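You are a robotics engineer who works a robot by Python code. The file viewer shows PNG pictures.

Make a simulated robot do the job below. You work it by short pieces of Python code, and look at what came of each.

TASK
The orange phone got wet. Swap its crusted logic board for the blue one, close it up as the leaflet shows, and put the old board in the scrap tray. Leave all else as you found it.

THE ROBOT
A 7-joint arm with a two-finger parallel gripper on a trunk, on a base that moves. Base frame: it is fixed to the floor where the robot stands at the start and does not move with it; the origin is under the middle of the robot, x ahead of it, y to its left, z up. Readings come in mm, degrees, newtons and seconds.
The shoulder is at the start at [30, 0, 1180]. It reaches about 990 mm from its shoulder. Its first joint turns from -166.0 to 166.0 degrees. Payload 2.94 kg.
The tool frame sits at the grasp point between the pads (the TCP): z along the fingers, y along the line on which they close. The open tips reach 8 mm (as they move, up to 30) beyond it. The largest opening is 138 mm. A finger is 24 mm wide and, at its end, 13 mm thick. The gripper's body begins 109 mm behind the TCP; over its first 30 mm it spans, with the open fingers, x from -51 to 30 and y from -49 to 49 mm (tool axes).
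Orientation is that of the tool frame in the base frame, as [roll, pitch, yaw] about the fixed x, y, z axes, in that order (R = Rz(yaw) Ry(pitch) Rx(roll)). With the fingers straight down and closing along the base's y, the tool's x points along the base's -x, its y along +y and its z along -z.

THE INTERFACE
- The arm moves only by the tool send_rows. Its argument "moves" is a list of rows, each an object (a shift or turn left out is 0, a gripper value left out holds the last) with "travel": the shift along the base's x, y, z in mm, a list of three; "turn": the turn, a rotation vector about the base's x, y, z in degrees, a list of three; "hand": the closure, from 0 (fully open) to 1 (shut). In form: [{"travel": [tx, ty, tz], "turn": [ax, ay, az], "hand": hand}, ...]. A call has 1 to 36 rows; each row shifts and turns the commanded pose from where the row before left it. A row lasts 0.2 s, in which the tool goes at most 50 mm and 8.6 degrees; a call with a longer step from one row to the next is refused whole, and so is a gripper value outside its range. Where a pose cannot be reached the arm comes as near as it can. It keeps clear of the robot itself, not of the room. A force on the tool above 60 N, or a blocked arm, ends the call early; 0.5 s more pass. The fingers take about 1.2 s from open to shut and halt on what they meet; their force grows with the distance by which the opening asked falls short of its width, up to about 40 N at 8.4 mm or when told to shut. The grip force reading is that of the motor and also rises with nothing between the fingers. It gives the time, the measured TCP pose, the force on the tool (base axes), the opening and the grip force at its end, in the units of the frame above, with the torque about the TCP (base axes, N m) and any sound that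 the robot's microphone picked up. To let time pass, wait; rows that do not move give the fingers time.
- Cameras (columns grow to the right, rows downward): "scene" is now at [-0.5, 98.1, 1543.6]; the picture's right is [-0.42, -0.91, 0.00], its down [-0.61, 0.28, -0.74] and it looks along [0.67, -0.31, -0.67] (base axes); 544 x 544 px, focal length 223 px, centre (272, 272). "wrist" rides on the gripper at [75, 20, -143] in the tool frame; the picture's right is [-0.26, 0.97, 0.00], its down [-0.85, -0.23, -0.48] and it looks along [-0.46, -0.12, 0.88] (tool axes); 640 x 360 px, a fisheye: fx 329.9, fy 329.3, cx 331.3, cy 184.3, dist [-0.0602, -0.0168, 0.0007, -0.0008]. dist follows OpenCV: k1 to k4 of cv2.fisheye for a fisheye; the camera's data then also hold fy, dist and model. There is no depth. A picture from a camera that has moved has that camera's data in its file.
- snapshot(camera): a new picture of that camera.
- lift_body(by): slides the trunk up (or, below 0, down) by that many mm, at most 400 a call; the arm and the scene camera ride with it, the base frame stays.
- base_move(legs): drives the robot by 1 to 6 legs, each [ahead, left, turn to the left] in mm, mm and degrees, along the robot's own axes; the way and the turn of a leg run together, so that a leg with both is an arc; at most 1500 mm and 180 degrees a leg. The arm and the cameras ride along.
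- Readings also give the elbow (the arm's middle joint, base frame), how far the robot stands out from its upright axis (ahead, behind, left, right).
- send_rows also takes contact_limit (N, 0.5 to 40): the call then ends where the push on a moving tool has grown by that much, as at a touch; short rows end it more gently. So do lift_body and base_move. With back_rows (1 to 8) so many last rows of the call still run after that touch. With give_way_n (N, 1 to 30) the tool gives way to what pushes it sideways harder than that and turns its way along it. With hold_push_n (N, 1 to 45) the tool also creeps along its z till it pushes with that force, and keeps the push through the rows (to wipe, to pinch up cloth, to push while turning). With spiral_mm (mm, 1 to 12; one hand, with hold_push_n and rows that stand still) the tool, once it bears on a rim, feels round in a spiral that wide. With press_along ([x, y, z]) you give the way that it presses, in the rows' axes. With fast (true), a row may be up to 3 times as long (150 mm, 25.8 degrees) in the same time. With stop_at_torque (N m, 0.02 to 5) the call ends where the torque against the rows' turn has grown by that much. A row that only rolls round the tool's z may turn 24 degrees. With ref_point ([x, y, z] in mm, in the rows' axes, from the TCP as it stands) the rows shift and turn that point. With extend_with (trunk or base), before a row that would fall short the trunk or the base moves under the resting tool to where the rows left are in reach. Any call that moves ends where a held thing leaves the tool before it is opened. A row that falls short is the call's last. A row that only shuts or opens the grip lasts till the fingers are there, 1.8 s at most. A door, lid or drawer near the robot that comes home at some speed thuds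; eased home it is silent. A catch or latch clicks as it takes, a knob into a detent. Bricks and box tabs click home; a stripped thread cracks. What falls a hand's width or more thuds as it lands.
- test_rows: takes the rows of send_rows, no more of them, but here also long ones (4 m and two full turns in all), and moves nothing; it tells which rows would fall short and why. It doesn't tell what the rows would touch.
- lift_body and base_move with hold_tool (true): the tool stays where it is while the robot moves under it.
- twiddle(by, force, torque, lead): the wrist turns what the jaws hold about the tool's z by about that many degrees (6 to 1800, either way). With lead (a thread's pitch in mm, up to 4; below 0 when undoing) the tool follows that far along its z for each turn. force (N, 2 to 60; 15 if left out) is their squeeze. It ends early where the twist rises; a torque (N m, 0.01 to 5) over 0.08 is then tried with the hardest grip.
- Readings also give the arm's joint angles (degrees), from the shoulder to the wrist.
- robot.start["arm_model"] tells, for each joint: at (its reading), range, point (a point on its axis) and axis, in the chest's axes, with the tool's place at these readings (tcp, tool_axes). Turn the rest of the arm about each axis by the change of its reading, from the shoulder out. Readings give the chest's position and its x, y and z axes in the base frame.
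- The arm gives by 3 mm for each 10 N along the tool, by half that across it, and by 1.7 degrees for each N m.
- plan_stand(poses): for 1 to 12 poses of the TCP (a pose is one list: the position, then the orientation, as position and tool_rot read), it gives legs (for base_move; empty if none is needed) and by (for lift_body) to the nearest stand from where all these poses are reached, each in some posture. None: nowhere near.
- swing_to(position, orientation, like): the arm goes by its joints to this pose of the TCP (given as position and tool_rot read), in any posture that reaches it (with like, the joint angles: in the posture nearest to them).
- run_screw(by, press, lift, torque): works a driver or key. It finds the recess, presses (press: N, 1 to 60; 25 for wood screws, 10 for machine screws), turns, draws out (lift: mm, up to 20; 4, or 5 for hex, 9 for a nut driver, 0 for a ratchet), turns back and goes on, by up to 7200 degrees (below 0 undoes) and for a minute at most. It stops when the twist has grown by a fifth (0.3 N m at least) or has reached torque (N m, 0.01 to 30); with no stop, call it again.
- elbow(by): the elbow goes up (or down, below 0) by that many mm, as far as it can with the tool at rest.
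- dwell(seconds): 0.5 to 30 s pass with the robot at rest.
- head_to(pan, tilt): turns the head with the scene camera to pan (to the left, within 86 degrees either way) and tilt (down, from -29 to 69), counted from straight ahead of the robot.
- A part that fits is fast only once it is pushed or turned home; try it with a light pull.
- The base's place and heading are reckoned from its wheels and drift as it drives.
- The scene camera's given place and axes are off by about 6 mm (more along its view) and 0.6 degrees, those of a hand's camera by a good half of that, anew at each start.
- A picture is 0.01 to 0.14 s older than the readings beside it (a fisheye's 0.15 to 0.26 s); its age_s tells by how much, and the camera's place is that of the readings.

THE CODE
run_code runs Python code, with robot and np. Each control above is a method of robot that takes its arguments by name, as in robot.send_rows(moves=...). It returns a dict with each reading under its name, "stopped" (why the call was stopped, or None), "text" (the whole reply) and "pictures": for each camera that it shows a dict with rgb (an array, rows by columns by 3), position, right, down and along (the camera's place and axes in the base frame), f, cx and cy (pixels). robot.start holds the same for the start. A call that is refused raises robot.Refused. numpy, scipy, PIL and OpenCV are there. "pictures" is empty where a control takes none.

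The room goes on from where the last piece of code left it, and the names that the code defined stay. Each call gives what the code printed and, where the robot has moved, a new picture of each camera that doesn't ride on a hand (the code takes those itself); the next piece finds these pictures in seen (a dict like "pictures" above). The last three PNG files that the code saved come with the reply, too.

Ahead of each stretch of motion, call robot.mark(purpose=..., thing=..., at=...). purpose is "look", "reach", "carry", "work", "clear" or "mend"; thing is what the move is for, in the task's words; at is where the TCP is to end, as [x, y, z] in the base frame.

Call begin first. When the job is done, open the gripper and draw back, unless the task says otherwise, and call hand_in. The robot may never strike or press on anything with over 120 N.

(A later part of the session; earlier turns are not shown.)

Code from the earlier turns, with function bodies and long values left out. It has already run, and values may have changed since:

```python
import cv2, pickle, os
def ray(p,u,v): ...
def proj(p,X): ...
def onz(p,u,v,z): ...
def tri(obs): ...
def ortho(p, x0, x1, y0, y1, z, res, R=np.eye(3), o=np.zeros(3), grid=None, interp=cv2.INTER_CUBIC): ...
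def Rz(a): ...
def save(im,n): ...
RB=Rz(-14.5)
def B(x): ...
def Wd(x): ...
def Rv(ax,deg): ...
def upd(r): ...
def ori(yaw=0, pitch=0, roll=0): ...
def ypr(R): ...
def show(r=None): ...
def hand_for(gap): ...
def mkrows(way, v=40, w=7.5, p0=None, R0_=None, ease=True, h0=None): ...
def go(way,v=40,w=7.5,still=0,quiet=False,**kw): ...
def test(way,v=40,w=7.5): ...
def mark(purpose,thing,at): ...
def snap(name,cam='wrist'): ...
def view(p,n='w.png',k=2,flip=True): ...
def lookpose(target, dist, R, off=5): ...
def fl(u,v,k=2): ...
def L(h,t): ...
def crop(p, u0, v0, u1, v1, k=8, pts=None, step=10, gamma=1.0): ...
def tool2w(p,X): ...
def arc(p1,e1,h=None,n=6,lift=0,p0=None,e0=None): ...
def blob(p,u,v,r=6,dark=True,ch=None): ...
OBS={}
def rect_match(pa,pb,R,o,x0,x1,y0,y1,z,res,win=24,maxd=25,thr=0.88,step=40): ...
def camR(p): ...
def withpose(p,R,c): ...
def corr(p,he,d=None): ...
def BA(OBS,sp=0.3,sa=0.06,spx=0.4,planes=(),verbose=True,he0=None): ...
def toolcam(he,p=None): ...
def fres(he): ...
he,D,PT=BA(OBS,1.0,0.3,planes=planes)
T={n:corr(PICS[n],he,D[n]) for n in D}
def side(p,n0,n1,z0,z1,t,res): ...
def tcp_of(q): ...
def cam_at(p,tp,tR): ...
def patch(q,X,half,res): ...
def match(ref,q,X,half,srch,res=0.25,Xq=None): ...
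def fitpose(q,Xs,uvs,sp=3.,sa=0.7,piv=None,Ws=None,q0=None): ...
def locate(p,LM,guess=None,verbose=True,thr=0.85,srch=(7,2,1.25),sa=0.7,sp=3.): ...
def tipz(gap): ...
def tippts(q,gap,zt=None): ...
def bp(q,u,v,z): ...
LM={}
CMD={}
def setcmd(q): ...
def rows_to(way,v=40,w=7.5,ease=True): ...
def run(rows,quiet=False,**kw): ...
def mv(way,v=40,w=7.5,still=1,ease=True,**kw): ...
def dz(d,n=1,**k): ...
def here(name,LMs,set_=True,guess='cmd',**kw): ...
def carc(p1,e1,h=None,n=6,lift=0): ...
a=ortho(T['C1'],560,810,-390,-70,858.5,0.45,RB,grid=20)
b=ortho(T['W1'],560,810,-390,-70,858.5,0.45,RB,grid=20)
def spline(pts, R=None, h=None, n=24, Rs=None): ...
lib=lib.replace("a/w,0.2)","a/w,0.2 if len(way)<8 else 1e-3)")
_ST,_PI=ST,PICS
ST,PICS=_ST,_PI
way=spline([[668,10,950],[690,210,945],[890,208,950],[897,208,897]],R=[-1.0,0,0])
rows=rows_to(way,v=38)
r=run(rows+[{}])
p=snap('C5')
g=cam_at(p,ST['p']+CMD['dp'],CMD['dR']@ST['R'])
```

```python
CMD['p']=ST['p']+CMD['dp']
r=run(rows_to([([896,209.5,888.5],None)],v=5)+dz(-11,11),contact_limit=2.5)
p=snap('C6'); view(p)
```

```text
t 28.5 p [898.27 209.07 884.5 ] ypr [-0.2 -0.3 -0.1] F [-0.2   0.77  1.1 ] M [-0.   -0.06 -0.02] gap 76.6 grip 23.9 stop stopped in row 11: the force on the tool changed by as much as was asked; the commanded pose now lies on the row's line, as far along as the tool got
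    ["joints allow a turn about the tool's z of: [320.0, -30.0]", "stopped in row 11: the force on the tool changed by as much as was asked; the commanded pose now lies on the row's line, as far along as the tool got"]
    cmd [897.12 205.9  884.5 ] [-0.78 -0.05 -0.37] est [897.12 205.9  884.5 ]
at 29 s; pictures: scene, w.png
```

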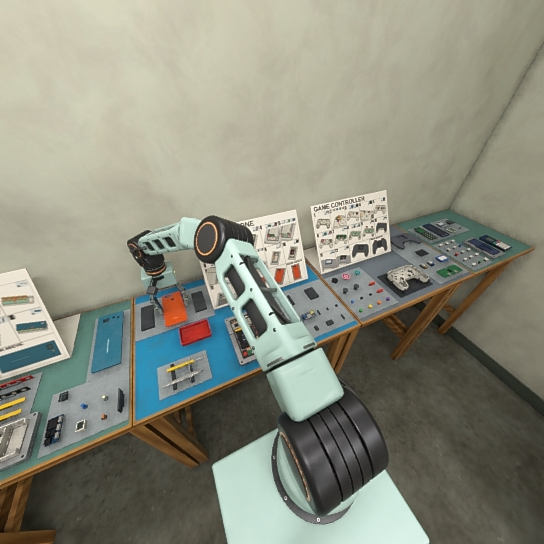

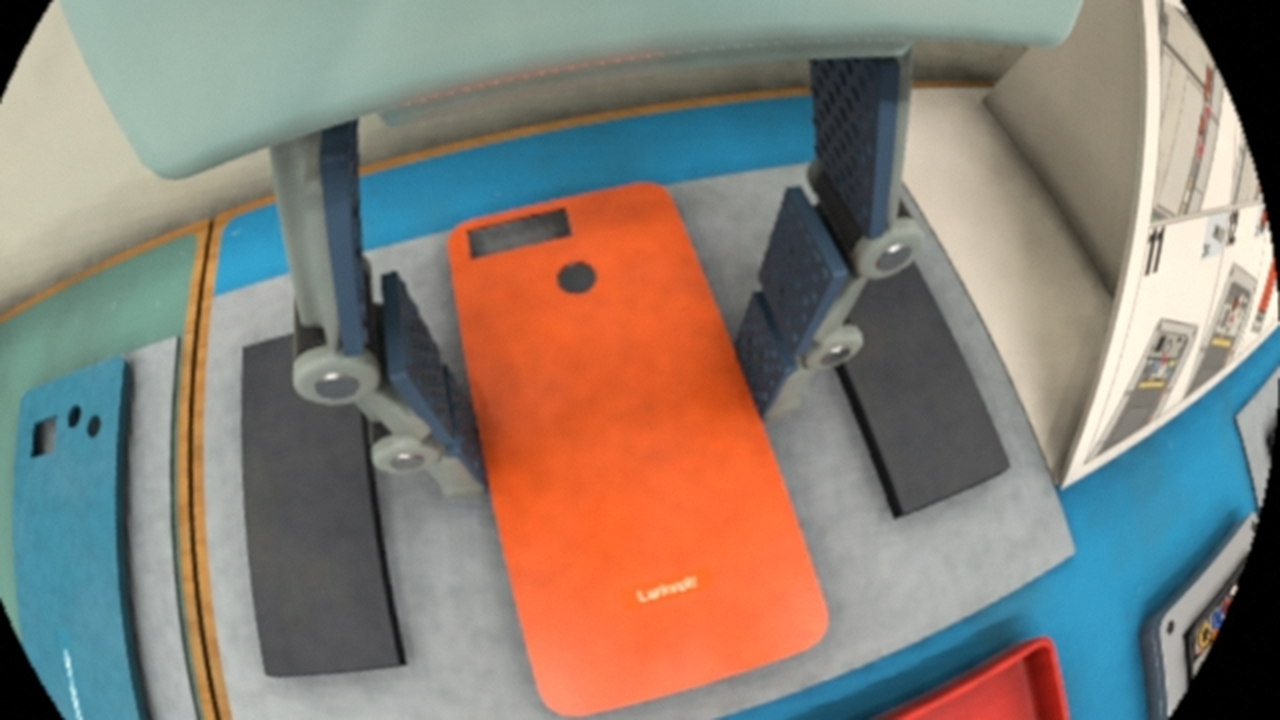

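```python
REST={'cover':dict(read=ST['p'].copy(),R=ST['R'].copy(),pic='C6')}
T['C6']=cam_at(PICS['C6'],ST['p']+CMD['dp'],CMD['dR']@ST['R'])
mark('clear','back cover',[897,207,900])
r=run([{'hand':hand_for(90)}]+dz(15,2),quiet=True)
p=snap('C7'); T['C7']=cam_at(p,ST['p']+CMD['dp'],CMD['dR']@ST['R']); view(p,'a.png')
mark('reach','round sensor',[712,-4,905])
way=spline([[890,208,950],[700,210,945],[712,-4,950],[712,-4,905]],R=[-1.3,0,0])
r=mv(way,v=38)
q=here('O1',LM); view(q)
save(ortho(q,640,765,-55,50,865,0.11,RB,grid=10),'b.png')
```

```text
t 32.3 p [714.03   2.04 904.8 ] ypr [-0.3 -0.3  0.6] F [-0.58 -0.15  0.3 ] M [ 0.01  0.01 -0.01] gap 89.7 grip 0.0 stop None
    ["joints allow a turn about the tool's z of: [330.0, -40.0]"]
    cmd [712.  -4. 905.] [-1.3 -0.   0. ] est [712.88  -1.12 904.8 ]
true [712.15   0.76 905.47] [-1.06  0.07  0.27] | minus read [-1.88 -1.28  0.67] [-0.76  0.37 -0.33] | n 15 med 0.28 bad [] sd [0.1  0.09 0.03 0.13 0.13 0.14]
at 32 s; pictures: scene, a.png, w.png, b.png
```

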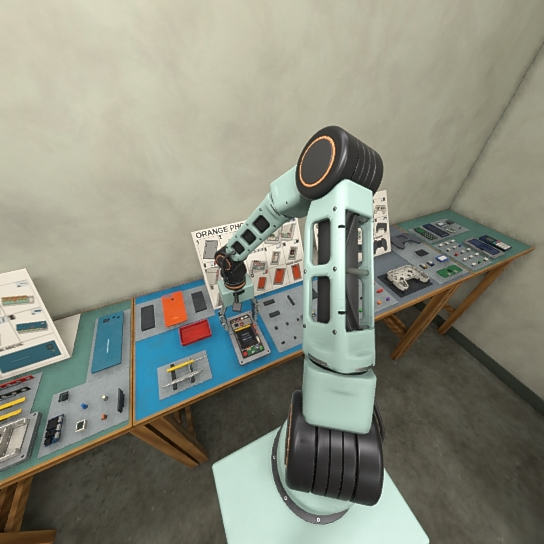

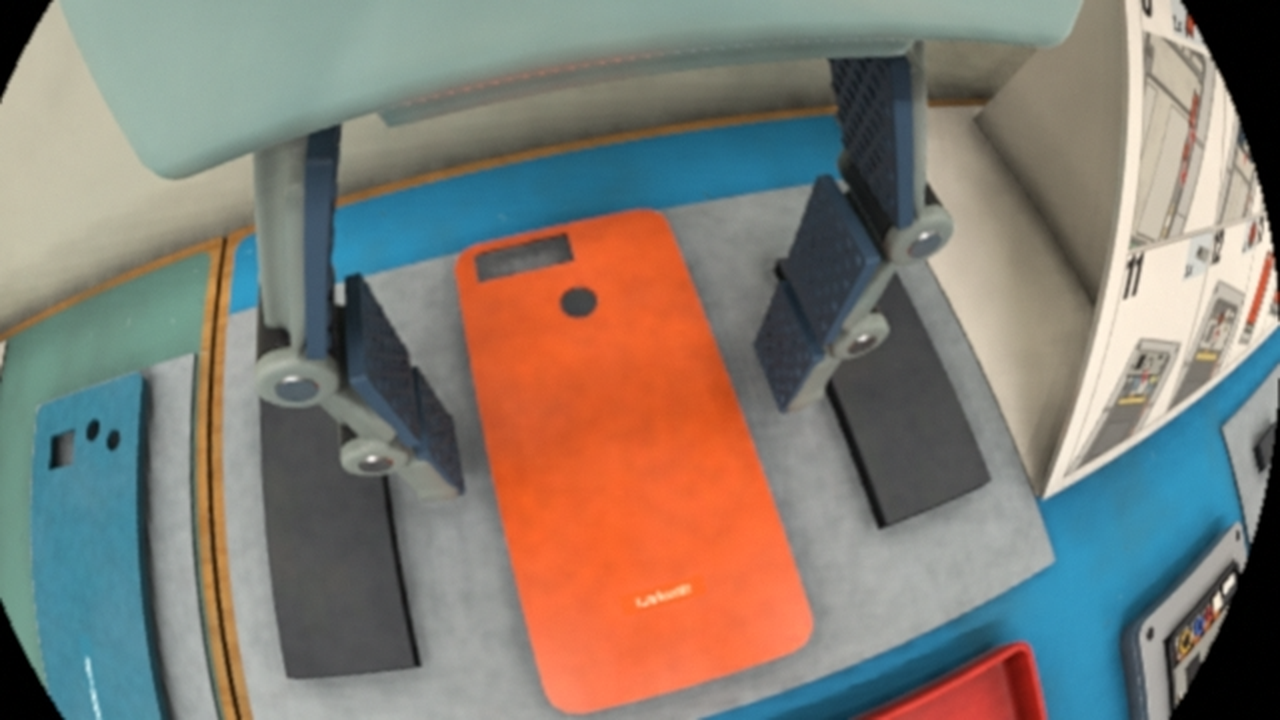

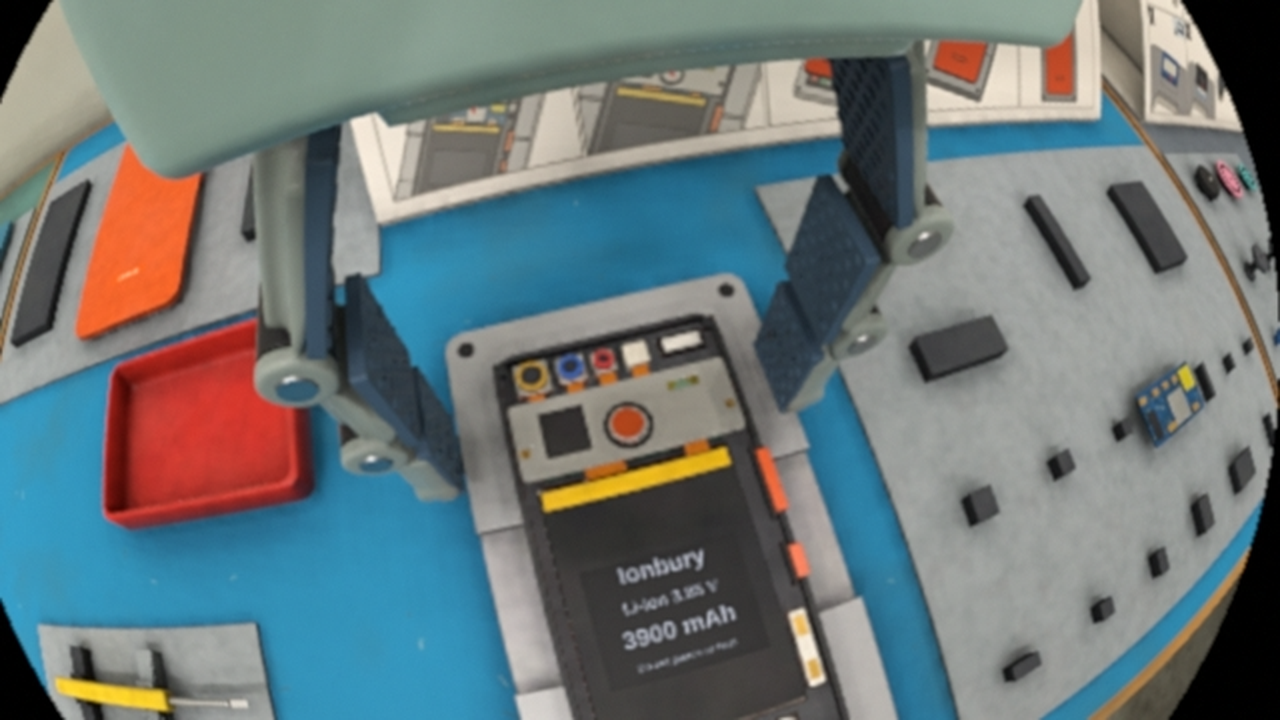

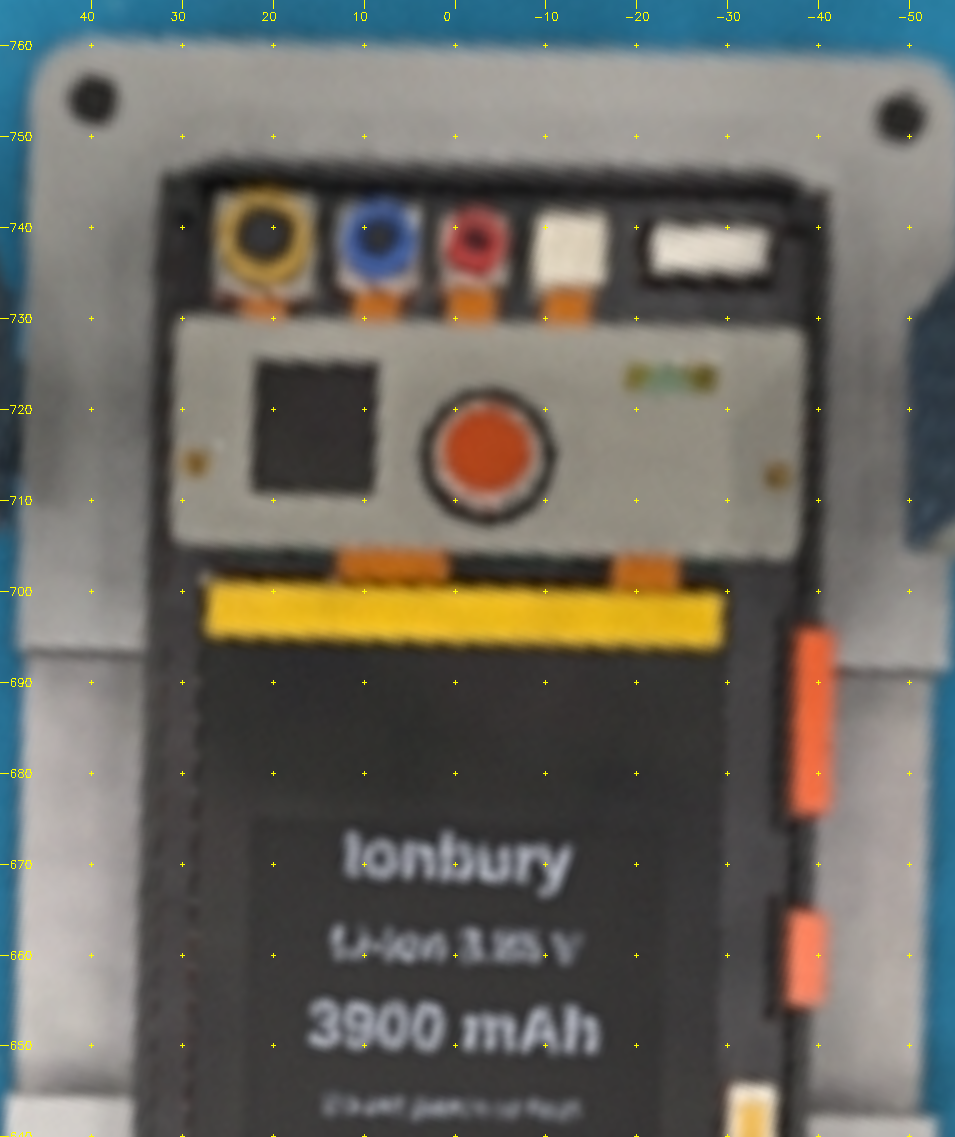

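```python
mark('look','heights of the parts in the phone',[695,-38,892])
way=carc([695,-38,892],[-90,50,0],h=0.0,n=8,lift=10)
r=mv(way)
p=snap('O2'); view(p)
```

```text
t 35.7 p [694.64 -37.99 890.8 ] ypr [-89.6  49.9  -0. ] F [0.02 0.32 0.1 ] M [ 0.01  0.01 -0.04] gap 137.7 grip 0.0 stop None
    ["joints allow a turn about the tool's z of: [220.0, -160.0]"]
    cmd [695. -38. 892.] [-90.  50.  -0.] est [692.75 -39.27 891.47]
at 36 s; pictures: scene, w.png
```

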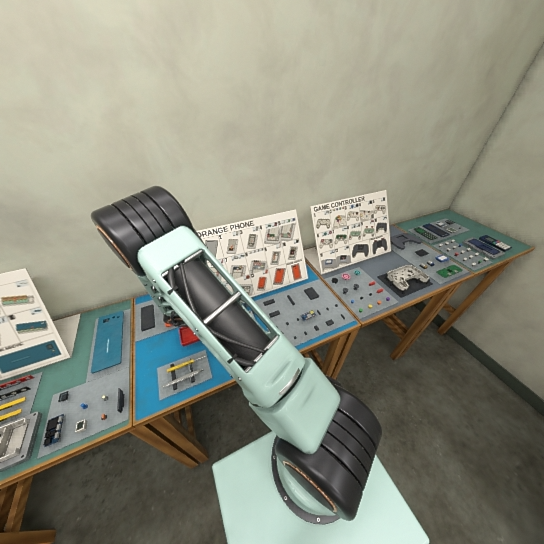

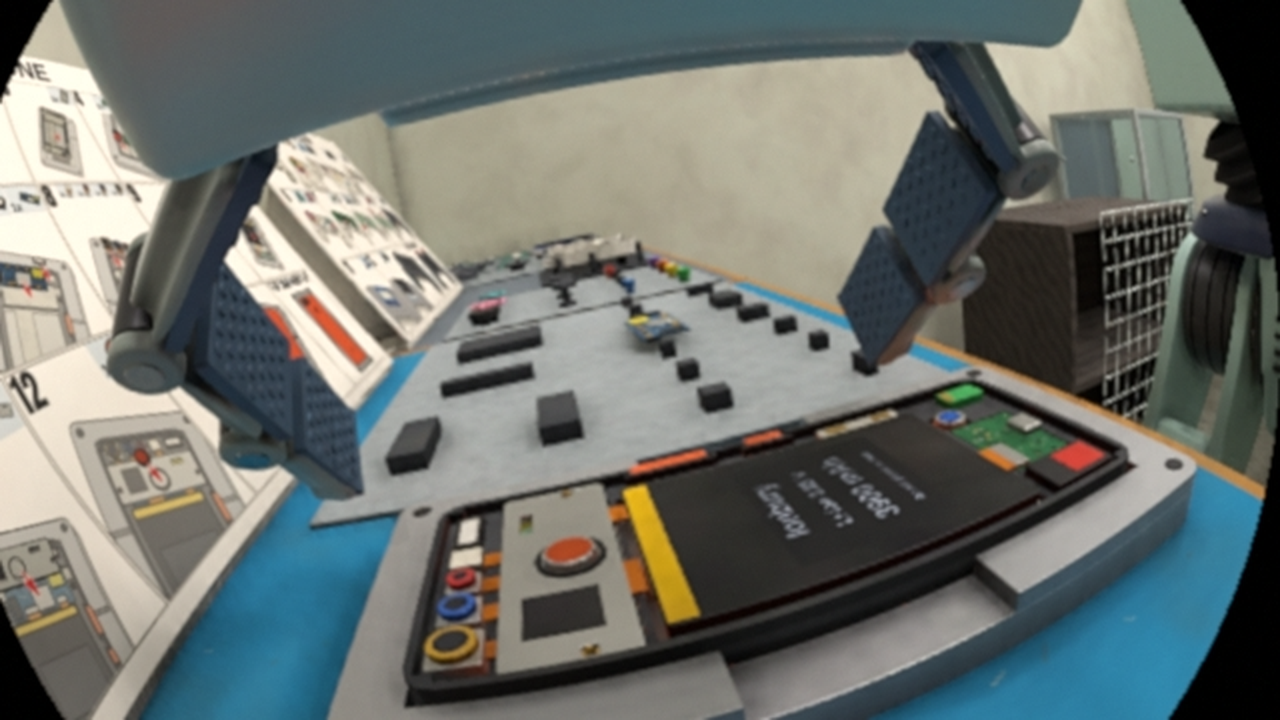

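```python
def snap(name,cam='wrist',n=4):
    ps=[robot.snapshot(camera=cam)['pictures'][cam] for _ in range(n)]
    p=dict(ps[-1]); p['rgb']=np.clip(np.mean([x['rgb'].astype(float) for x in ps[(1 if n>2 else 0):]],0)+0.5,0,255).astype(np.uint8)
    p['tp']=ST['p'].copy(); p['tR']=ST['R'].copy(); p['gap']=ST['r']['finger_gap']; PICS[name]=p
    pickle.dump(p,open('pic_'+name+'.pkl','wb')); return p
p=snap('O2',n=8)
save(crop(p,275,0,445,135,8,gamma=0.6),'a.png')
save(crop(p,40,60,280,185,6,gamma=0.6),'b.png')
```

```text
at 36 s; pictures: a.png, b.png
```

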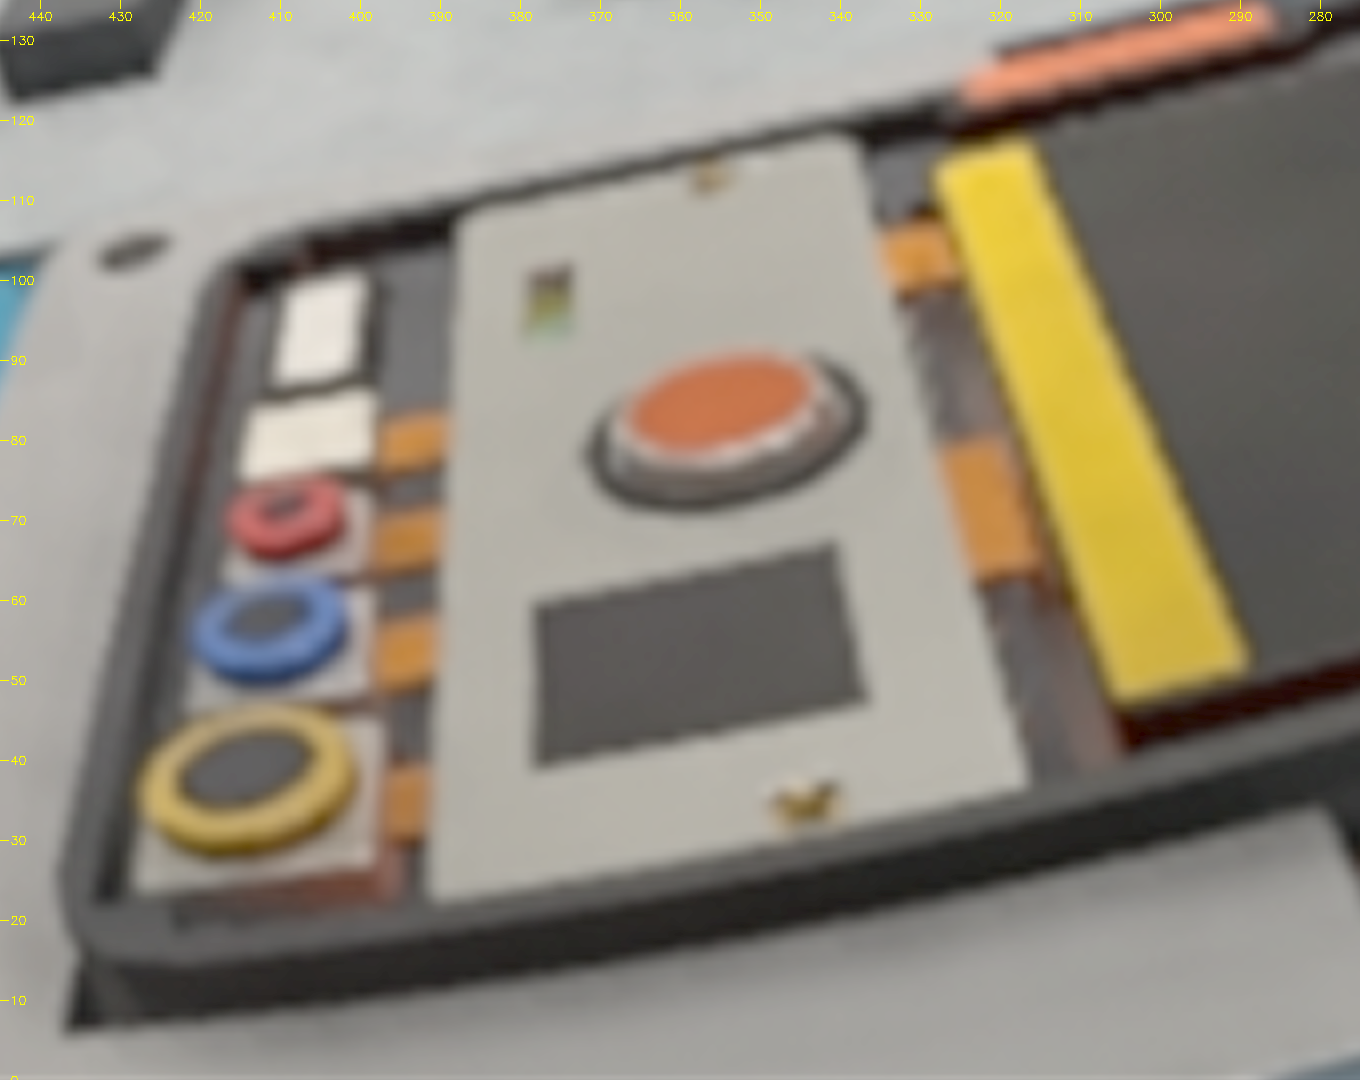

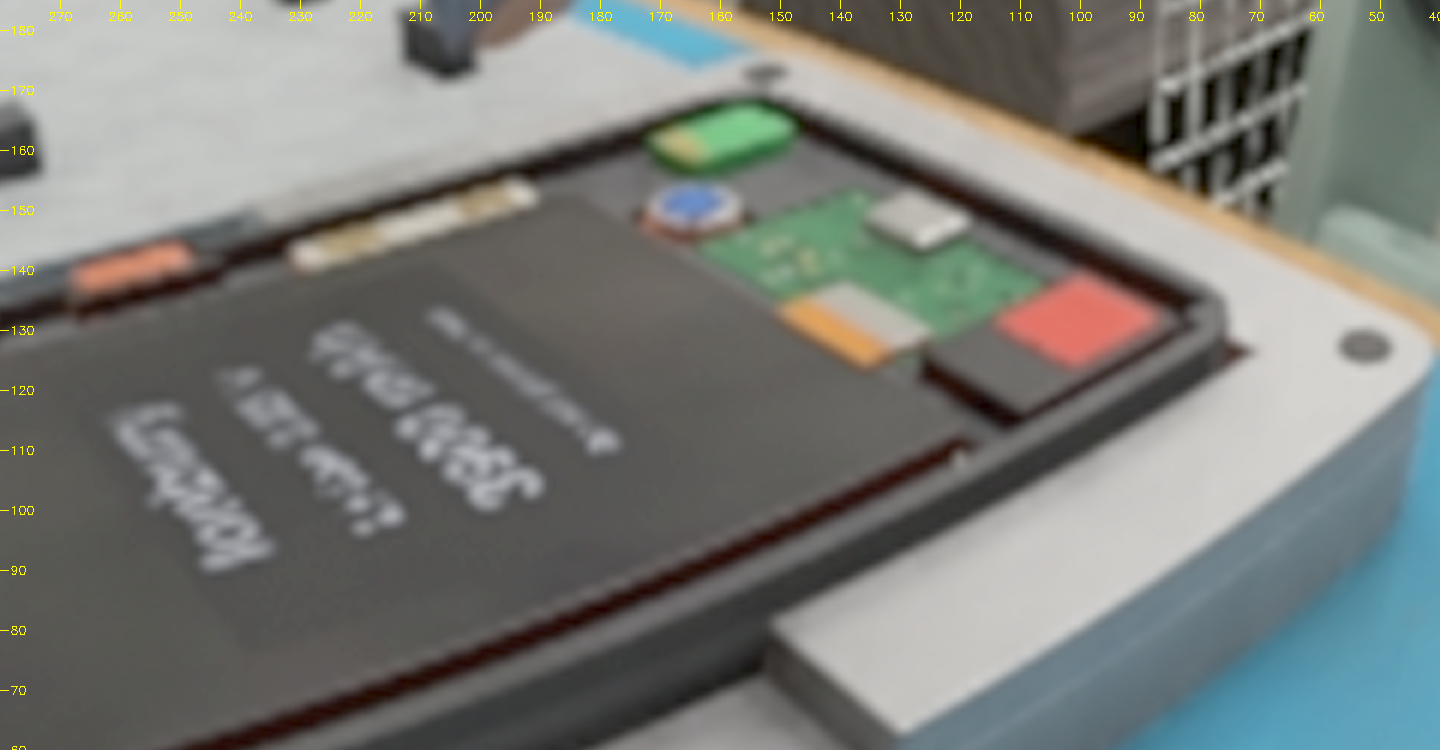

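```python
save(crop(T['O1'],260,75,420,225,8,gamma=0.6),'a.png')
save(crop(PICS['O2'],100,0,290,90,7,gamma=0.6),'b.png')
save(crop(PICS['O2'],190,85,500,220,4,gamma=0.7),'c.png')
```

```text
at 36 s; pictures: a.png, b.png, c.png
```

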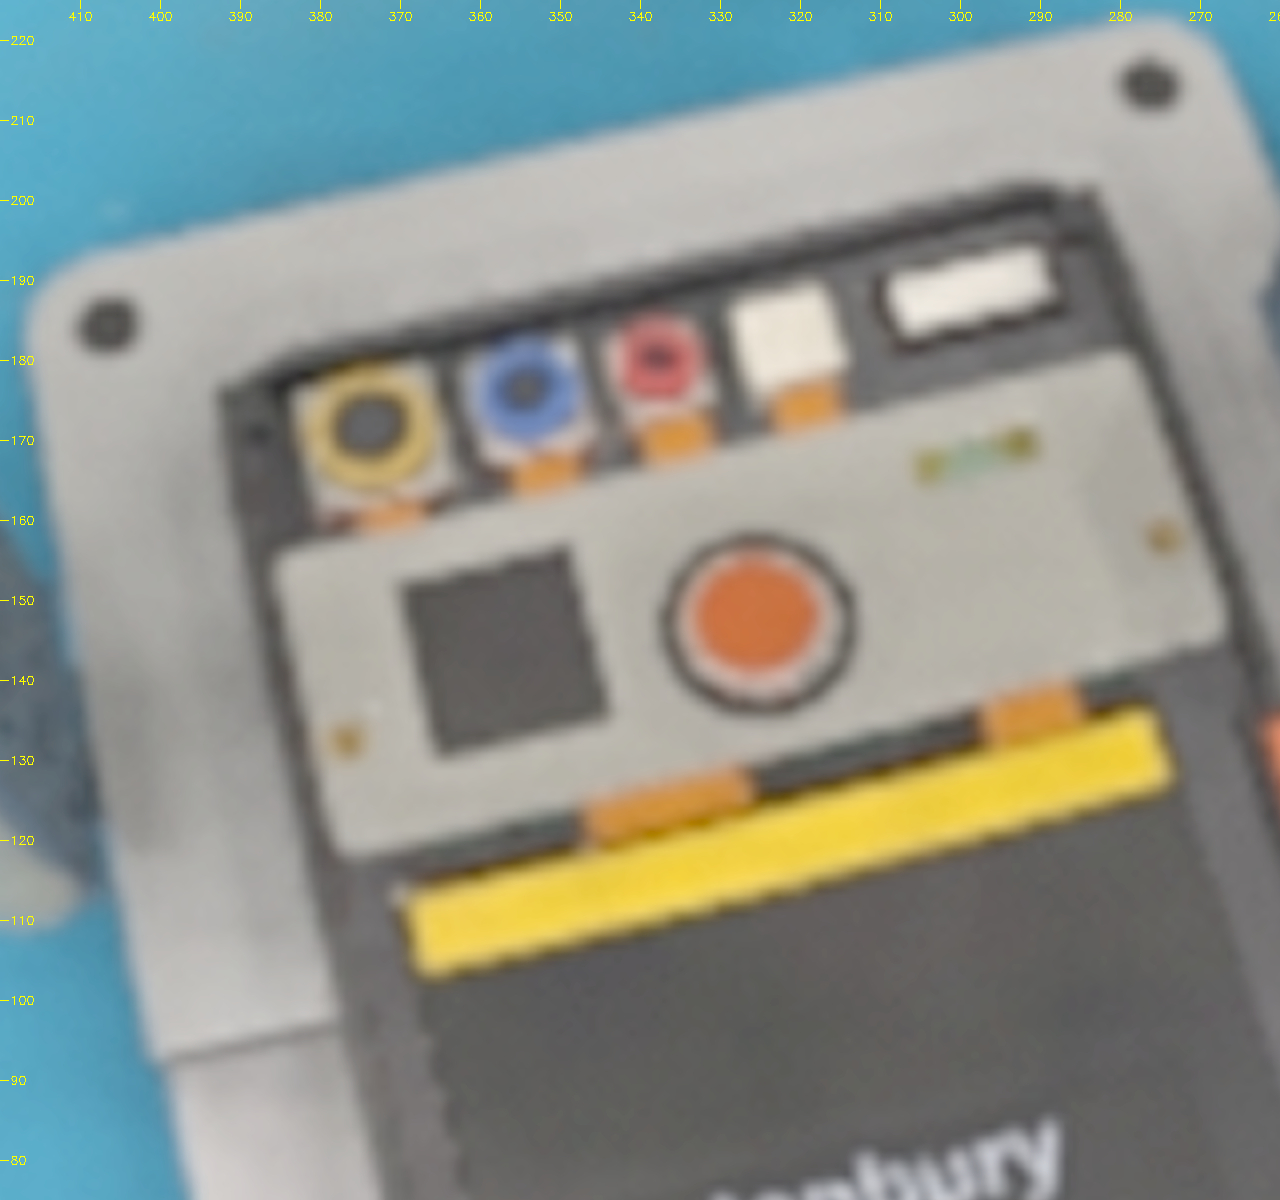

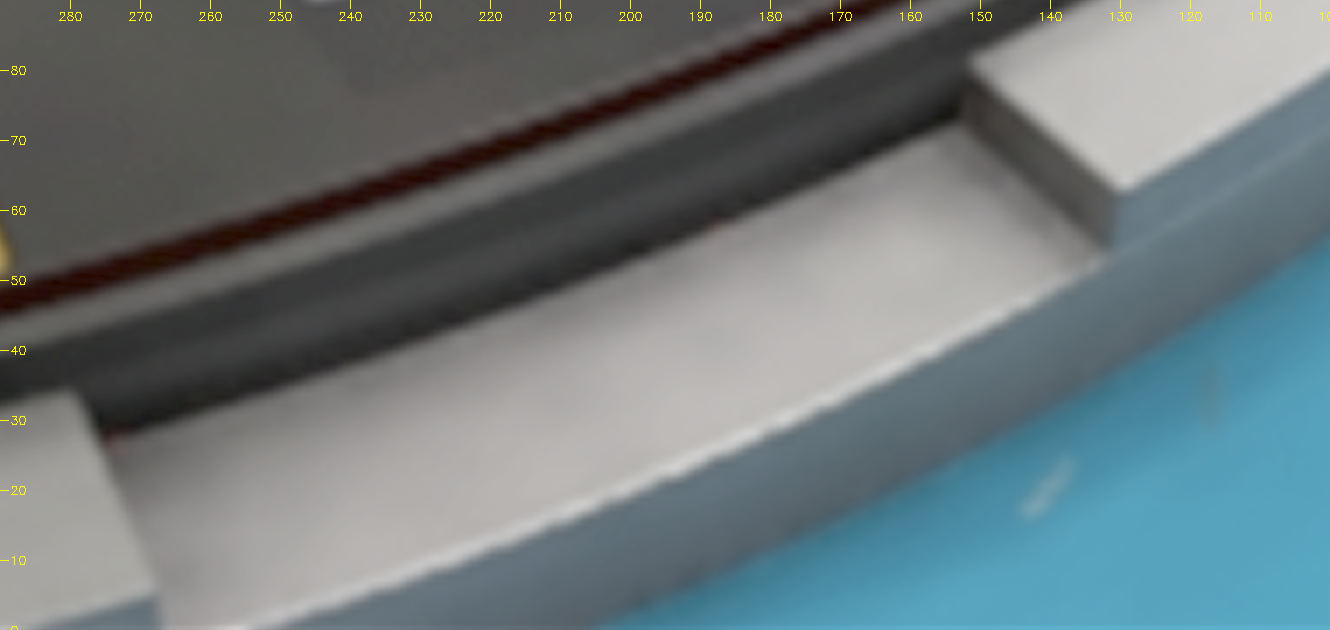

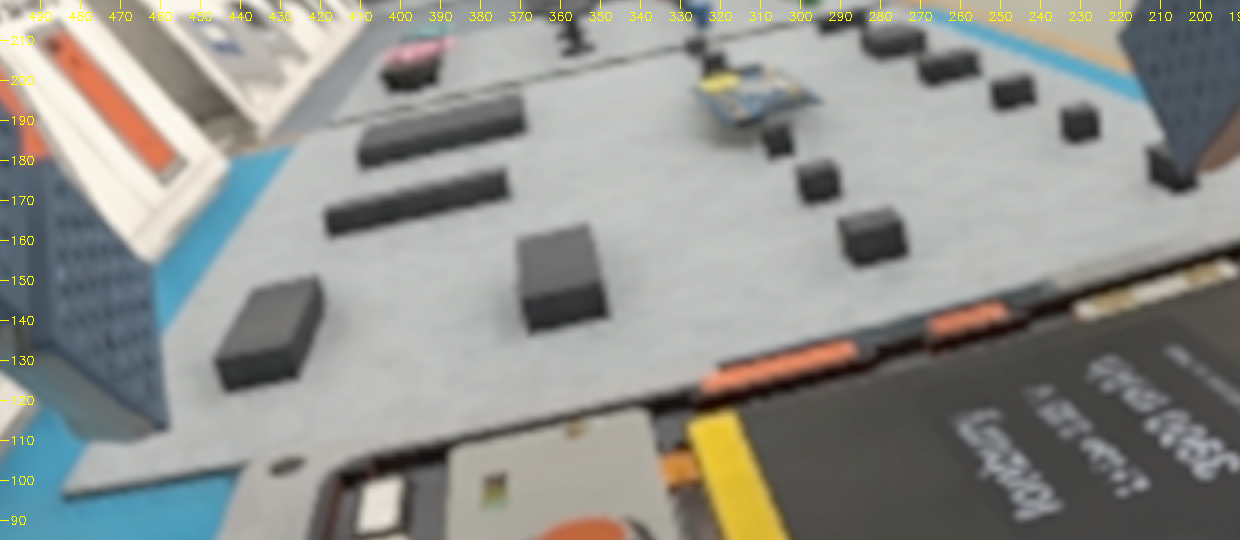

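```python
O2=PICS['O2'];O1=T['O1']
OBS['P1'].update({k:tuple(proj(T['P1'],Wd(LM[k][1]))) for k in LM})
for n in ('C1','C2','C3','C4','O1'): OBS[n]={k:v for k,v in T[n]['obs'].items() if k not in('r1','r2','r3','r4','r5','bmat')}
for k in('r1','r2','r3','r4','r5','bmat'): OBS['P1'].pop(k)
OBS['O1'].update(sqFL=(369.8,152),sqFR=(348.7,157),sqNR=(344,135.3),sqNL=(365,130),plFR=(278,181.7),plNR=(266,145),sen=(325.5,148.2),holeR=(274.6,157.7),holeL=(376.6,132.4),ylens=(374,171.8),blens=(354.2,176.3),rlens=(337.6,180.2),wcam=(321.6,182.6),ear=(298.7,188.6),ybFL=(369.8,112),ybNL=(367.3,102.7),ybFR=(276,136.8),ybNR=(273.2,127.4),slot=(298,168.2),tab1=(336.3,124.2),tab2=(291,135.7),gFLi=(377.3,97),btn1=fl(772,480),btn2=fl(797,560))
OBS['O2']=dict(sFR=(428.2,103.5),sNR=(152.4,172.7),sNL=blob(O2,52.6,127.3,6.5),gFL=(267.7,5.6),gNL=(130.2,62.3),gFLi=(279.3,34.7),scr=(140.6,20),matFL=(484.3,96.3),byel=(320,199.6),sqFL=(378.3,38.6),sqFR=(378.3,59.7),sqNR=(340.7,67.2),sqNL=(336.3,47.2),plFR=(388,108.4),plNR=(338,119),sen=(355,84.6),holeR=(356.3,112.8),holeL=(344.3,34.6),ylens=(414.4,39.2),blens=(411.5,57.7),rlens=(409.4,72),wcam=(406.6,80.6),ear=(404.8,93.8),ybFL=(305.8,47),ybNL=(288.5,51.6),ybFR=(328.2,115),ybNR=(316.6,118.2),slot=(376.3,97.4),btn1=(304.7,128.2),btn2=(258,140.3))
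for k in('tab1','tab2'):OBS['O1'].pop(k)
OBS_=dict(OBS); OBS_['L1']={k:v for i,(k,v) in enumerate(OBS['L1'].items()) if i%3==0}
planes=[('sFL','sFR','sNL','sNR','gFL','gNL','gNR','gFR','gFLi'),('wFL','wNL','wFR','wNR','logo'),('pad1','pad5','pad6'),('scr','scr2','scr3'),('matFL','matNL','tmat')]
he2,D2,PT2=BA(OBS_,1.0,0.3,spx=0.3,planes=planes)
print(toolcam(he2)['position'])
for k,v in PT2.items():
    if not k.startswith('lf'): print(k,v, v-PT[k] if k in PT else '')
```

```text
he [ 0.31  0.32 -0.08 -1.06  7.82  3.08] sd [0.13 0.14 0.11 0.5  0.42 0.44] cost 828.3661159414416
P1 [-0.13  0.03 -0.3   0.43 -0.45  1.45] rms 0.25 max 0.89
P2 [ 0.16  0.03  1.13 -0.28  3.24 -0.47] rms 3.6 max 20.93
W1 [ 0.04 -0.04 -0.13  0.26  0.22 -0.21] rms 0.09 max 0.2
L1 [ 0.17 -0.01 -0.13  0.48 -0.2   0.02] rms 0.04 max 0.09
L2 [-0.17 -0.02 -0.04 -0.48  0.2  -0.02] rms 0.03 max 0.09
C1 [-0.25  0.13 -0.21 -1.   -0.08  0.11] rms 0.15 max 0.42
C2 [-0.31 -0.01 -0.26 -0.66 -0.63 -0.49] rms 0.22 max 0.67
C3 [-0.17 -0.03 -0.3   0.34 -0.35 -0.72] rms 0.2 max 0.56
C4 [-0.15  0.05 -0.21  1.99  0.37  0.07] rms 0.15 max 0.44
O1 [-0.06 -0.26 -0.24  0.11 -0.88  0.62] rms 0.43 max 2.97
O2 [ 0.83  0.25  1.   -0.88 -0.27 -0.19] rms 7.89 max 60.95
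[  67.22   16.79 -144.01]
bl [737.3   10.16 868.17] [-0.01  2.37 -0.08]
blens [737.23  10.73 868.38] 
btn1 [685.45 -36.86 866.68] 
btn2 [660.15 -35.77 867.11] 
byel [ 654.46 -258.19  861.19] [ 1.43  1.22 -0.67]
chip [ 645.39 -241.52  860.49] [ 1.31  1.22 -0.69]
ear [737.49 -25.54 865.49] 
gFL [694.08  50.39 863.6 ] [-0.3   2.06  0.1 ]
gFLi [693.4   35.72 863.63] 
gFR [692.45 -53.15 863.6 ] 
gNL [644.24  50.89 863.55] [-0.39  1.63  0.05]
gNR [642.49 -52.52 863.6 ] 
holeL [713.58  30.49 866.54] 
holeR [712.55 -32.85 866.71] 
logo [616.63   0.06 868.31] [-0.13  1.49 -0.07]
matFL [805.71 -82.85 850.28] [ 0.71  2.69 -0.57]
matNL [566.78 -78.21 850.28] 
pad1 [ 657.62 -213.18  860.83] [ 1.18  1.34 -0.65]
pad5 [ 639.55 -227.97  860.83] [ 1.22  1.21 -0.65]
pad6 [ 639.77 -256.44  860.84] [ 1.36  1.18 -0.64]
plFR [728.88 -36.47 866.4 ] 
plNR [703.01 -35.07 866.81] 
rl [736.97   0.01 868.36] [ 0.02  2.29 -0.18]
rlens [737.02   0.19 868.54] 
sFL [754.55  42.36 863.61] [-0.32  2.6   0.09]
sFR [753.04 -47.09 863.59] 
sNL [583.4   44.84 863.62] [-0.6   1.32  0.11]
sNR [582.04 -44.5  863.6 ] [-0.03  1.11  0.09]
scr [618.76  65.9  837.84] [  0.06   4.48 -11.35]
scr2 [669.46  82.6  837.86] 
scr3 [577.08 -68.63 837.85] 
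sen [714.15  -1.07 868.69] 
sens [714.05  -1.71 868.26] [ 0.06  2.19 -0.11]
slot [723.15 -21.23 866.5 ] 
sqFL [724.99  23.73 866.06] 
sqFR [724.59  10.56 866.44] 
sqNL [710.16  24.2  866.41] 
sqNR [710.05  11.41 866.81] 
tmat [680.52 139.17 850.28] 
wFL [743.51  28.46 868.3 ] [-0.11  2.43 -0.07]
wFR [743.05  -4.66 868.3 ] [ 0.05  2.41 -0.08]
wNL [731.04  29.28 868.33] [-0.1   2.33 -0.06]
wNR [730.65  -4.26 868.31] [ 0.06  2.32 -0.07]
wcam [736.93 -10.08 866.75] 
ybFL [700.33  29.38 867.02] 
ybFR [699.35 -27.29 867.13] 
ybNL [694.44  29.32 866.98] 
ybNR [693.47 -26.97 867.43] 
yl [737.47  22.66 868.38] [-0.15  2.39 -0.08]
ylens [737.39  23.27 868.65]
at 36 s; pictures: none, as the robot has not moved
```

```python
for n in('P2','O2'): OBS_[n].pop('scr',None)
he2,D2,PT2=BA(OBS_,1.0,0.3,spx=0.3,planes=planes)
print(toolcam(he2)['position'],fres(he2)*.6)
for n in OBS_:
    q=corr(PICS[n],he2,D2[n]); print(n,[(k,(proj(q,Wd(PT2[k]))-uv).round(1).tolist()) for k,uv in OBS_[n].items() if k in PT2 and np.linalg.norm(proj(q,Wd(PT2[k]))-uv)>0.7])
for k,v in PT2.items():
    if not k.startswith('lf'): print(k,v,end='; ')
```

```text
he [ 0.38  0.38 -0.08 -1.27  8.03  3.02] sd [0.13 0.14 0.11 0.5  0.42 0.44] cost 72.27723257848764
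P1 [-0.2   0.06 -0.3   0.41 -0.15  1.42] rms 0.16 max 0.56
P2 [ 0.12  0.09  1.1  -0.35  3.23 -0.55] rms 0.18 max 0.4
W1 [-0.02 -0.06 -0.11  0.37  0.25 -0.31] rms 0.1 max 0.24
L1 [ 0.17 -0.01 -0.15  0.56 -0.23  0.01] rms 0.04 max 0.09
L2 [-0.17 -0.02 -0.05 -0.56  0.23 -0.01] rms 0.03 max 0.1
C1 [-0.17  0.12 -0.22 -1.16 -0.18  0.18] rms 0.11 max 0.38
C2 [-0.23  0.06 -0.28 -0.56 -0.64 -0.18] rms 0.1 max 0.33
C3 [-0.08  0.   -0.32  0.33 -0.43 -0.5 ] rms 0.12 max 0.36
C4 [-0.08  0.02 -0.22  1.79  0.27  0.11] rms 0.1 max 0.23
O1 [-0.04 -0.15 -0.21  0.26 -0.83  0.72] rms 0.19 max 0.6
O2 [ 0.66  0.27  0.91 -0.92 -0.35 -0.73] rms 0.15 max 0.66
[  67.13   16.55 -144.15] [-0.26 -0.38  0.04  0.08  0.78 -0.62  0.15  1.01]
P1 []
P2 []
W1 []
L1 []
L2 []
C1 []
C2 []
C3 []
C4 []
O1 []
O2 []
bl [737.01  10.25 868.28]; blens [736.91  10.84 868.42]; btn1 [685.22 -36.82 866.68]; btn2 [659.93 -35.79 867.06]; byel [ 654.29 -258.02  861.46]; chip [ 645.29 -241.41  860.66]; ear [737.17 -25.39 865.58]; gFL [693.87  50.46 863.65]; gFLi [693.19  35.83 863.67]; gFR [692.24 -53.05 863.65]; gNL [644.08  50.99 863.59]; gNR [642.3  -52.45 863.65]; holeL [713.32  30.58 866.54]; holeR [712.28 -32.75 866.76]; logo [616.43   0.13 868.45]; matFL [805.04 -82.4  850.59]; matNL [566.61 -78.01 850.59]; pad1 [ 657.5  -213.07  861.  ]; pad5 [ 639.45 -227.88  861.  ]; pad6 [ 639.69 -256.33  861.  ]; plFR [728.57 -36.33 866.49]; plNR [702.77 -34.99 866.85]; rl [736.7    0.13 868.5 ]; rlens [736.69   0.31 868.59]; sFL [754.31  42.47 863.66]; sFR [752.72 -46.93 863.65]; sNL [583.28  44.84 863.66]; sNR [581.84 -44.46 863.65]; scr [617.56  63.58 849.17]; scr2 [665.73  79.41 849.17]; scr3 [578.21 -63.72 849.17]; sen [713.88  -0.98 868.69]; sens [713.8   -1.59 868.42]; slot [722.86 -21.12 866.55]; sqFL [724.69  23.83 866.08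]; sqFR [724.3   10.66 866.47]; sqNL [709.91  24.28 866.41]; sqNR [709.8   11.49 866.81]; tmat [680.26 139.33 850.6 ]; wFL [743.2   28.55 868.43]; wFR [742.76  -4.54 868.43]; wNL [730.74  29.36 868.46]; wNR [730.37  -4.16 868.44]; wcam [736.61  -9.96 866.82]; ybFL [700.1   29.46 867.  ]; ybFR [699.11 -27.23 867.15]; ybNL [694.22  29.39 866.94]; ybNR [693.24 -26.92 867.43]; yl [737.2   22.77 868.53]; ylens [737.06  23.38 868.69];
at 36 s; pictures: none, as the robot has not moved
```

```python
HE=he2.copy(); TC=toolcam(HE); RTC=camR(TC); PTC=TC['position'].copy(); PT=PT2
for n in D2: T[n]=corr(PICS[n],HE,D2[n]); T[n]['true_p'],T[n]['true_R']=tcp_of(T[n])
ZJ=863.65
LM0=LM; LM={}
for k,(ref,X,h) in LM0.items():
    uv=proj(ref,Wd(X)); LM[k]=(T['P1'],PT[k] if k in PT else bp(T['P1'],*uv,X[2]),h)
setcmd(T['O2'])
def toolplane(p,x,y0,y1,z0,z1,res,gamma=0.7):
    q=withpose(p,RTC,PTC); ys=np.arange(y1,y0,-res); zs=np.arange(z0,z1,res); Y,Z=np.meshgrid(ys,zs)
    uv=proj(q,np.stack([np.full_like(Y,x),Y,Z],-1)).astype(np.float32)
    im=cv2.remap(p['rgb'],uv[...,0],uv[...,1],cv2.INTER_CUBIC); im=(255*(im/255.)**gamma).astype(np.uint8)
    for z in np.arange(np.ceil(z0/5)*5,z1,5):
        r_=int((z-z0)/res); cv2.putText(im,'%d'%z,(2,r_+4),0,0.4,(255,255,0),1)
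        for y in np.arange(np.ceil(y0/5)*5,y1,5): cv2.drawMarker(im,(int((y1-y)/res),r_),(255,255,0),0,5,1)
    for y in np.arange(np.ceil(y0/5)*5,y1,5): cv2.putText(im,'%d'%y,(int((y1-y)/res)-8,12),0,0.4,(255,255,0),1)
    return im
a=toolplane(PICS['L2'],11.8,60,95,-30,15,0.07);b=toolplane(PICS['L1'],11.8,-95,-60,-30,15,0.07)
c=toolplane(PICS['C1'],11.8,36,71,-14,31,0.07);d=toolplane(PICS['C1'],11.8,-71,-36,-14,31,0.07)
save(np.vstack([np.hstack([a,b]),np.hstack([c[:a.shape[0],:a.shape[1]],d[:a.shape[0],:b.shape[1]]])]),'a.png')
save(np.vstack([crop(PICS['C1'],505,0,640,110,7,gamma=0.8),crop(PICS['O1'],505,0,640,55,7,gamma=0.8)]),'b.png')
```

```text
at 36 s; pictures: a.png, b.png
```

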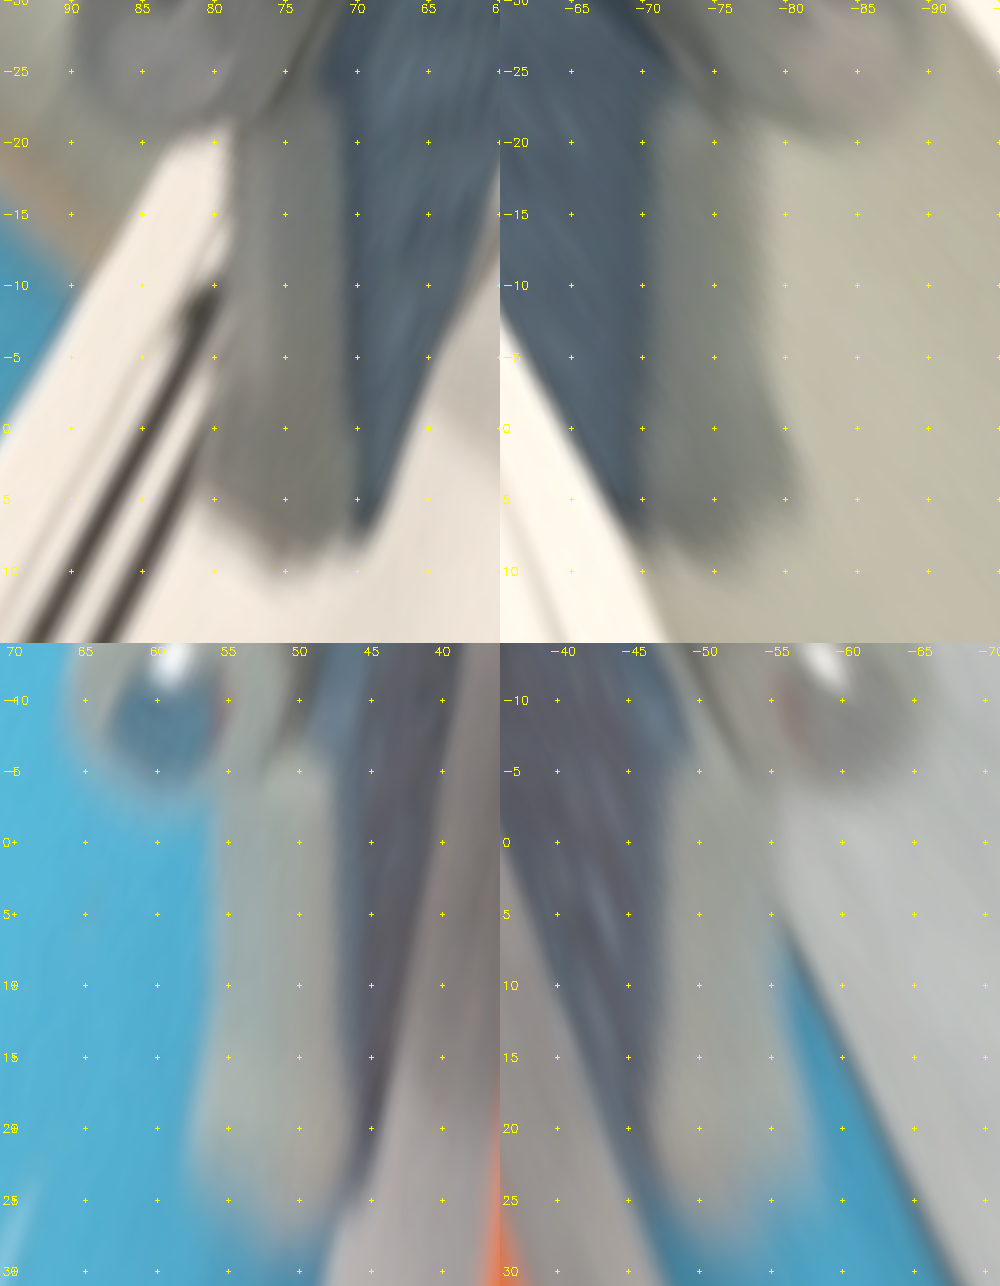

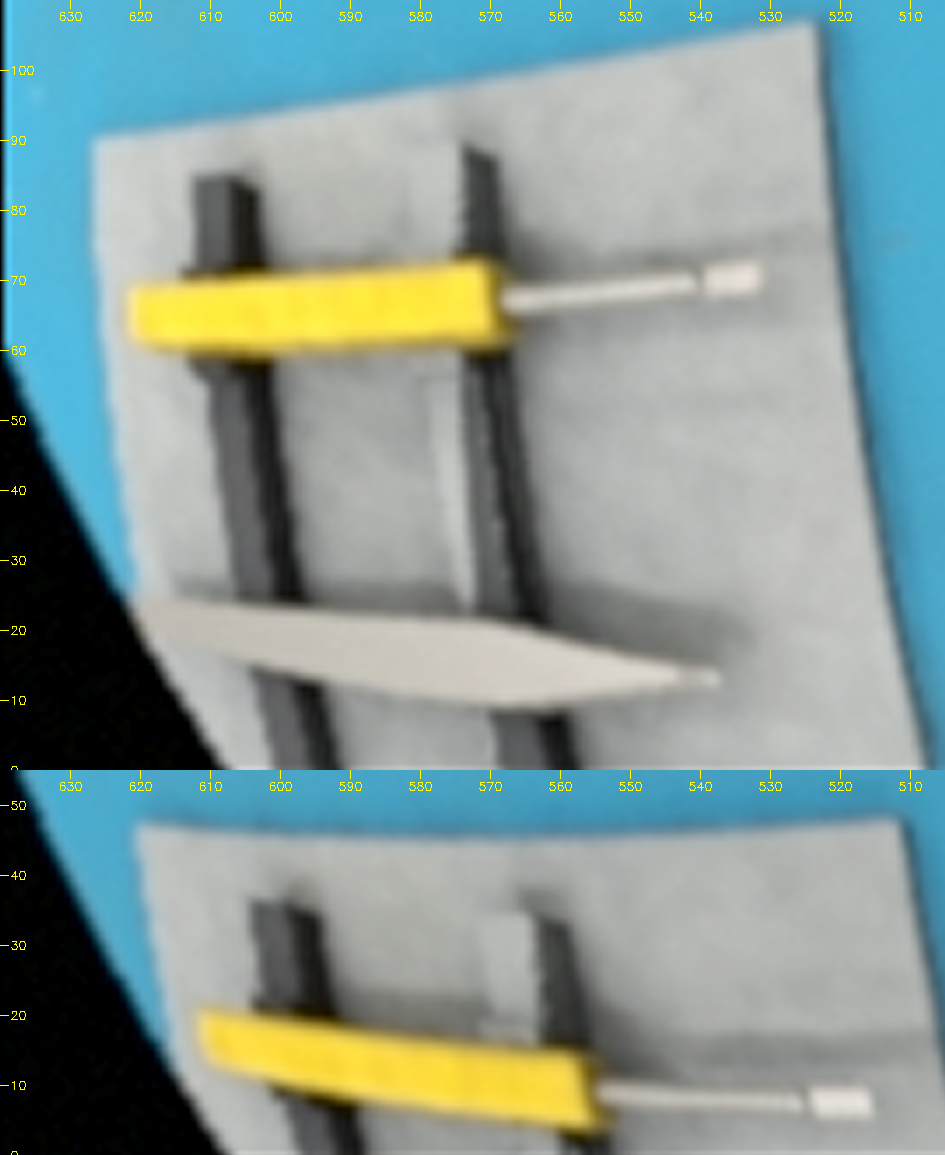

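```python
qo=T['O1']
LM['btn1']=(qo,PT['btn1']+[7,0,0],5); LM['btn2']=(qo,PT['btn2'],7)
LM['ear']=(qo,PT['ear'],7.5)
LM['sim']=(qo,bp(qo,*fl(803,630),866.5),6)
LM['rA']=(qo,bp(qo,*fl(922,358),858.5),9); LM['rA2']=(qo,bp(qo,*fl(995,332),858.5),9)
LM['tray']=(qo,bp(qo,*fl(115,510),868),8)
LM['bmat']=(qo,bp(qo,*fl(380,273),850.6),6)
LMB={'t1':(qo,bp(qo,*fl(640,572),867.2),7),'t2':(qo,bp(qo,*fl(715,620),867.2),7),'t3':(qo,bp(qo,*fl(640,640),867.2),7),'ybNL':(qo,PT['ybNL'],4),'ybNR':(qo,PT['ybNR'],4)}
YAW=-1.0
mark('reach','plate with the round sensor',[715.3,-1.3,898])
way=carc([715.3,-1.3,912],[YAW,0,0],h=hand_for(22),n=8,lift=16)+[([715.3,-1.3,904],ori(YAW),hand_for(22),4)]
r=mv(way)
q=here('S1',{**LM,**LMB},guess=None); view(q); print(r['joint angles'],list(q['obs']))
```

```text
t 39.4 p [715.74  -2.57 903.7 ] ypr [-1.5  0.4 -0.3] F [0.7  0.08 0.9 ] M [0.   0.   0.03] gap 22.5 grip 0.1 stop None
    ["joints allow a turn about the tool's z of: [330.0, -50.0]"]
    cmd [715.3  -1.3 904. ] [-1. -0.  0.] est [715.52  -2.2  904.53]
true [715.13  -2.94 905.8 ] [-1.93  0.35 -0.55] | minus read [-0.62 -0.37  2.1 ] [-0.43 -0.05 -0.25] | n 21 med 0.34 bad ['r1'] sd [0.08 0.1  0.04 0.1  0.09 0.13]
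[33.1, 41.1, 40.2, 116.0, 136.3, -38.4, -142.7] ['gFL', 'gNR', 'gFR', 'scr2', 'tmat', 'bmat', 'r1', 'r2', 'r3', 'r4', 'r5', 'btn1', 'btn2', 'rA', 'rA2', 'tray', 't1', 't2', 't3', 'ybNL', 'ybNR']
at 39 s; pictures: scene, w.png
```

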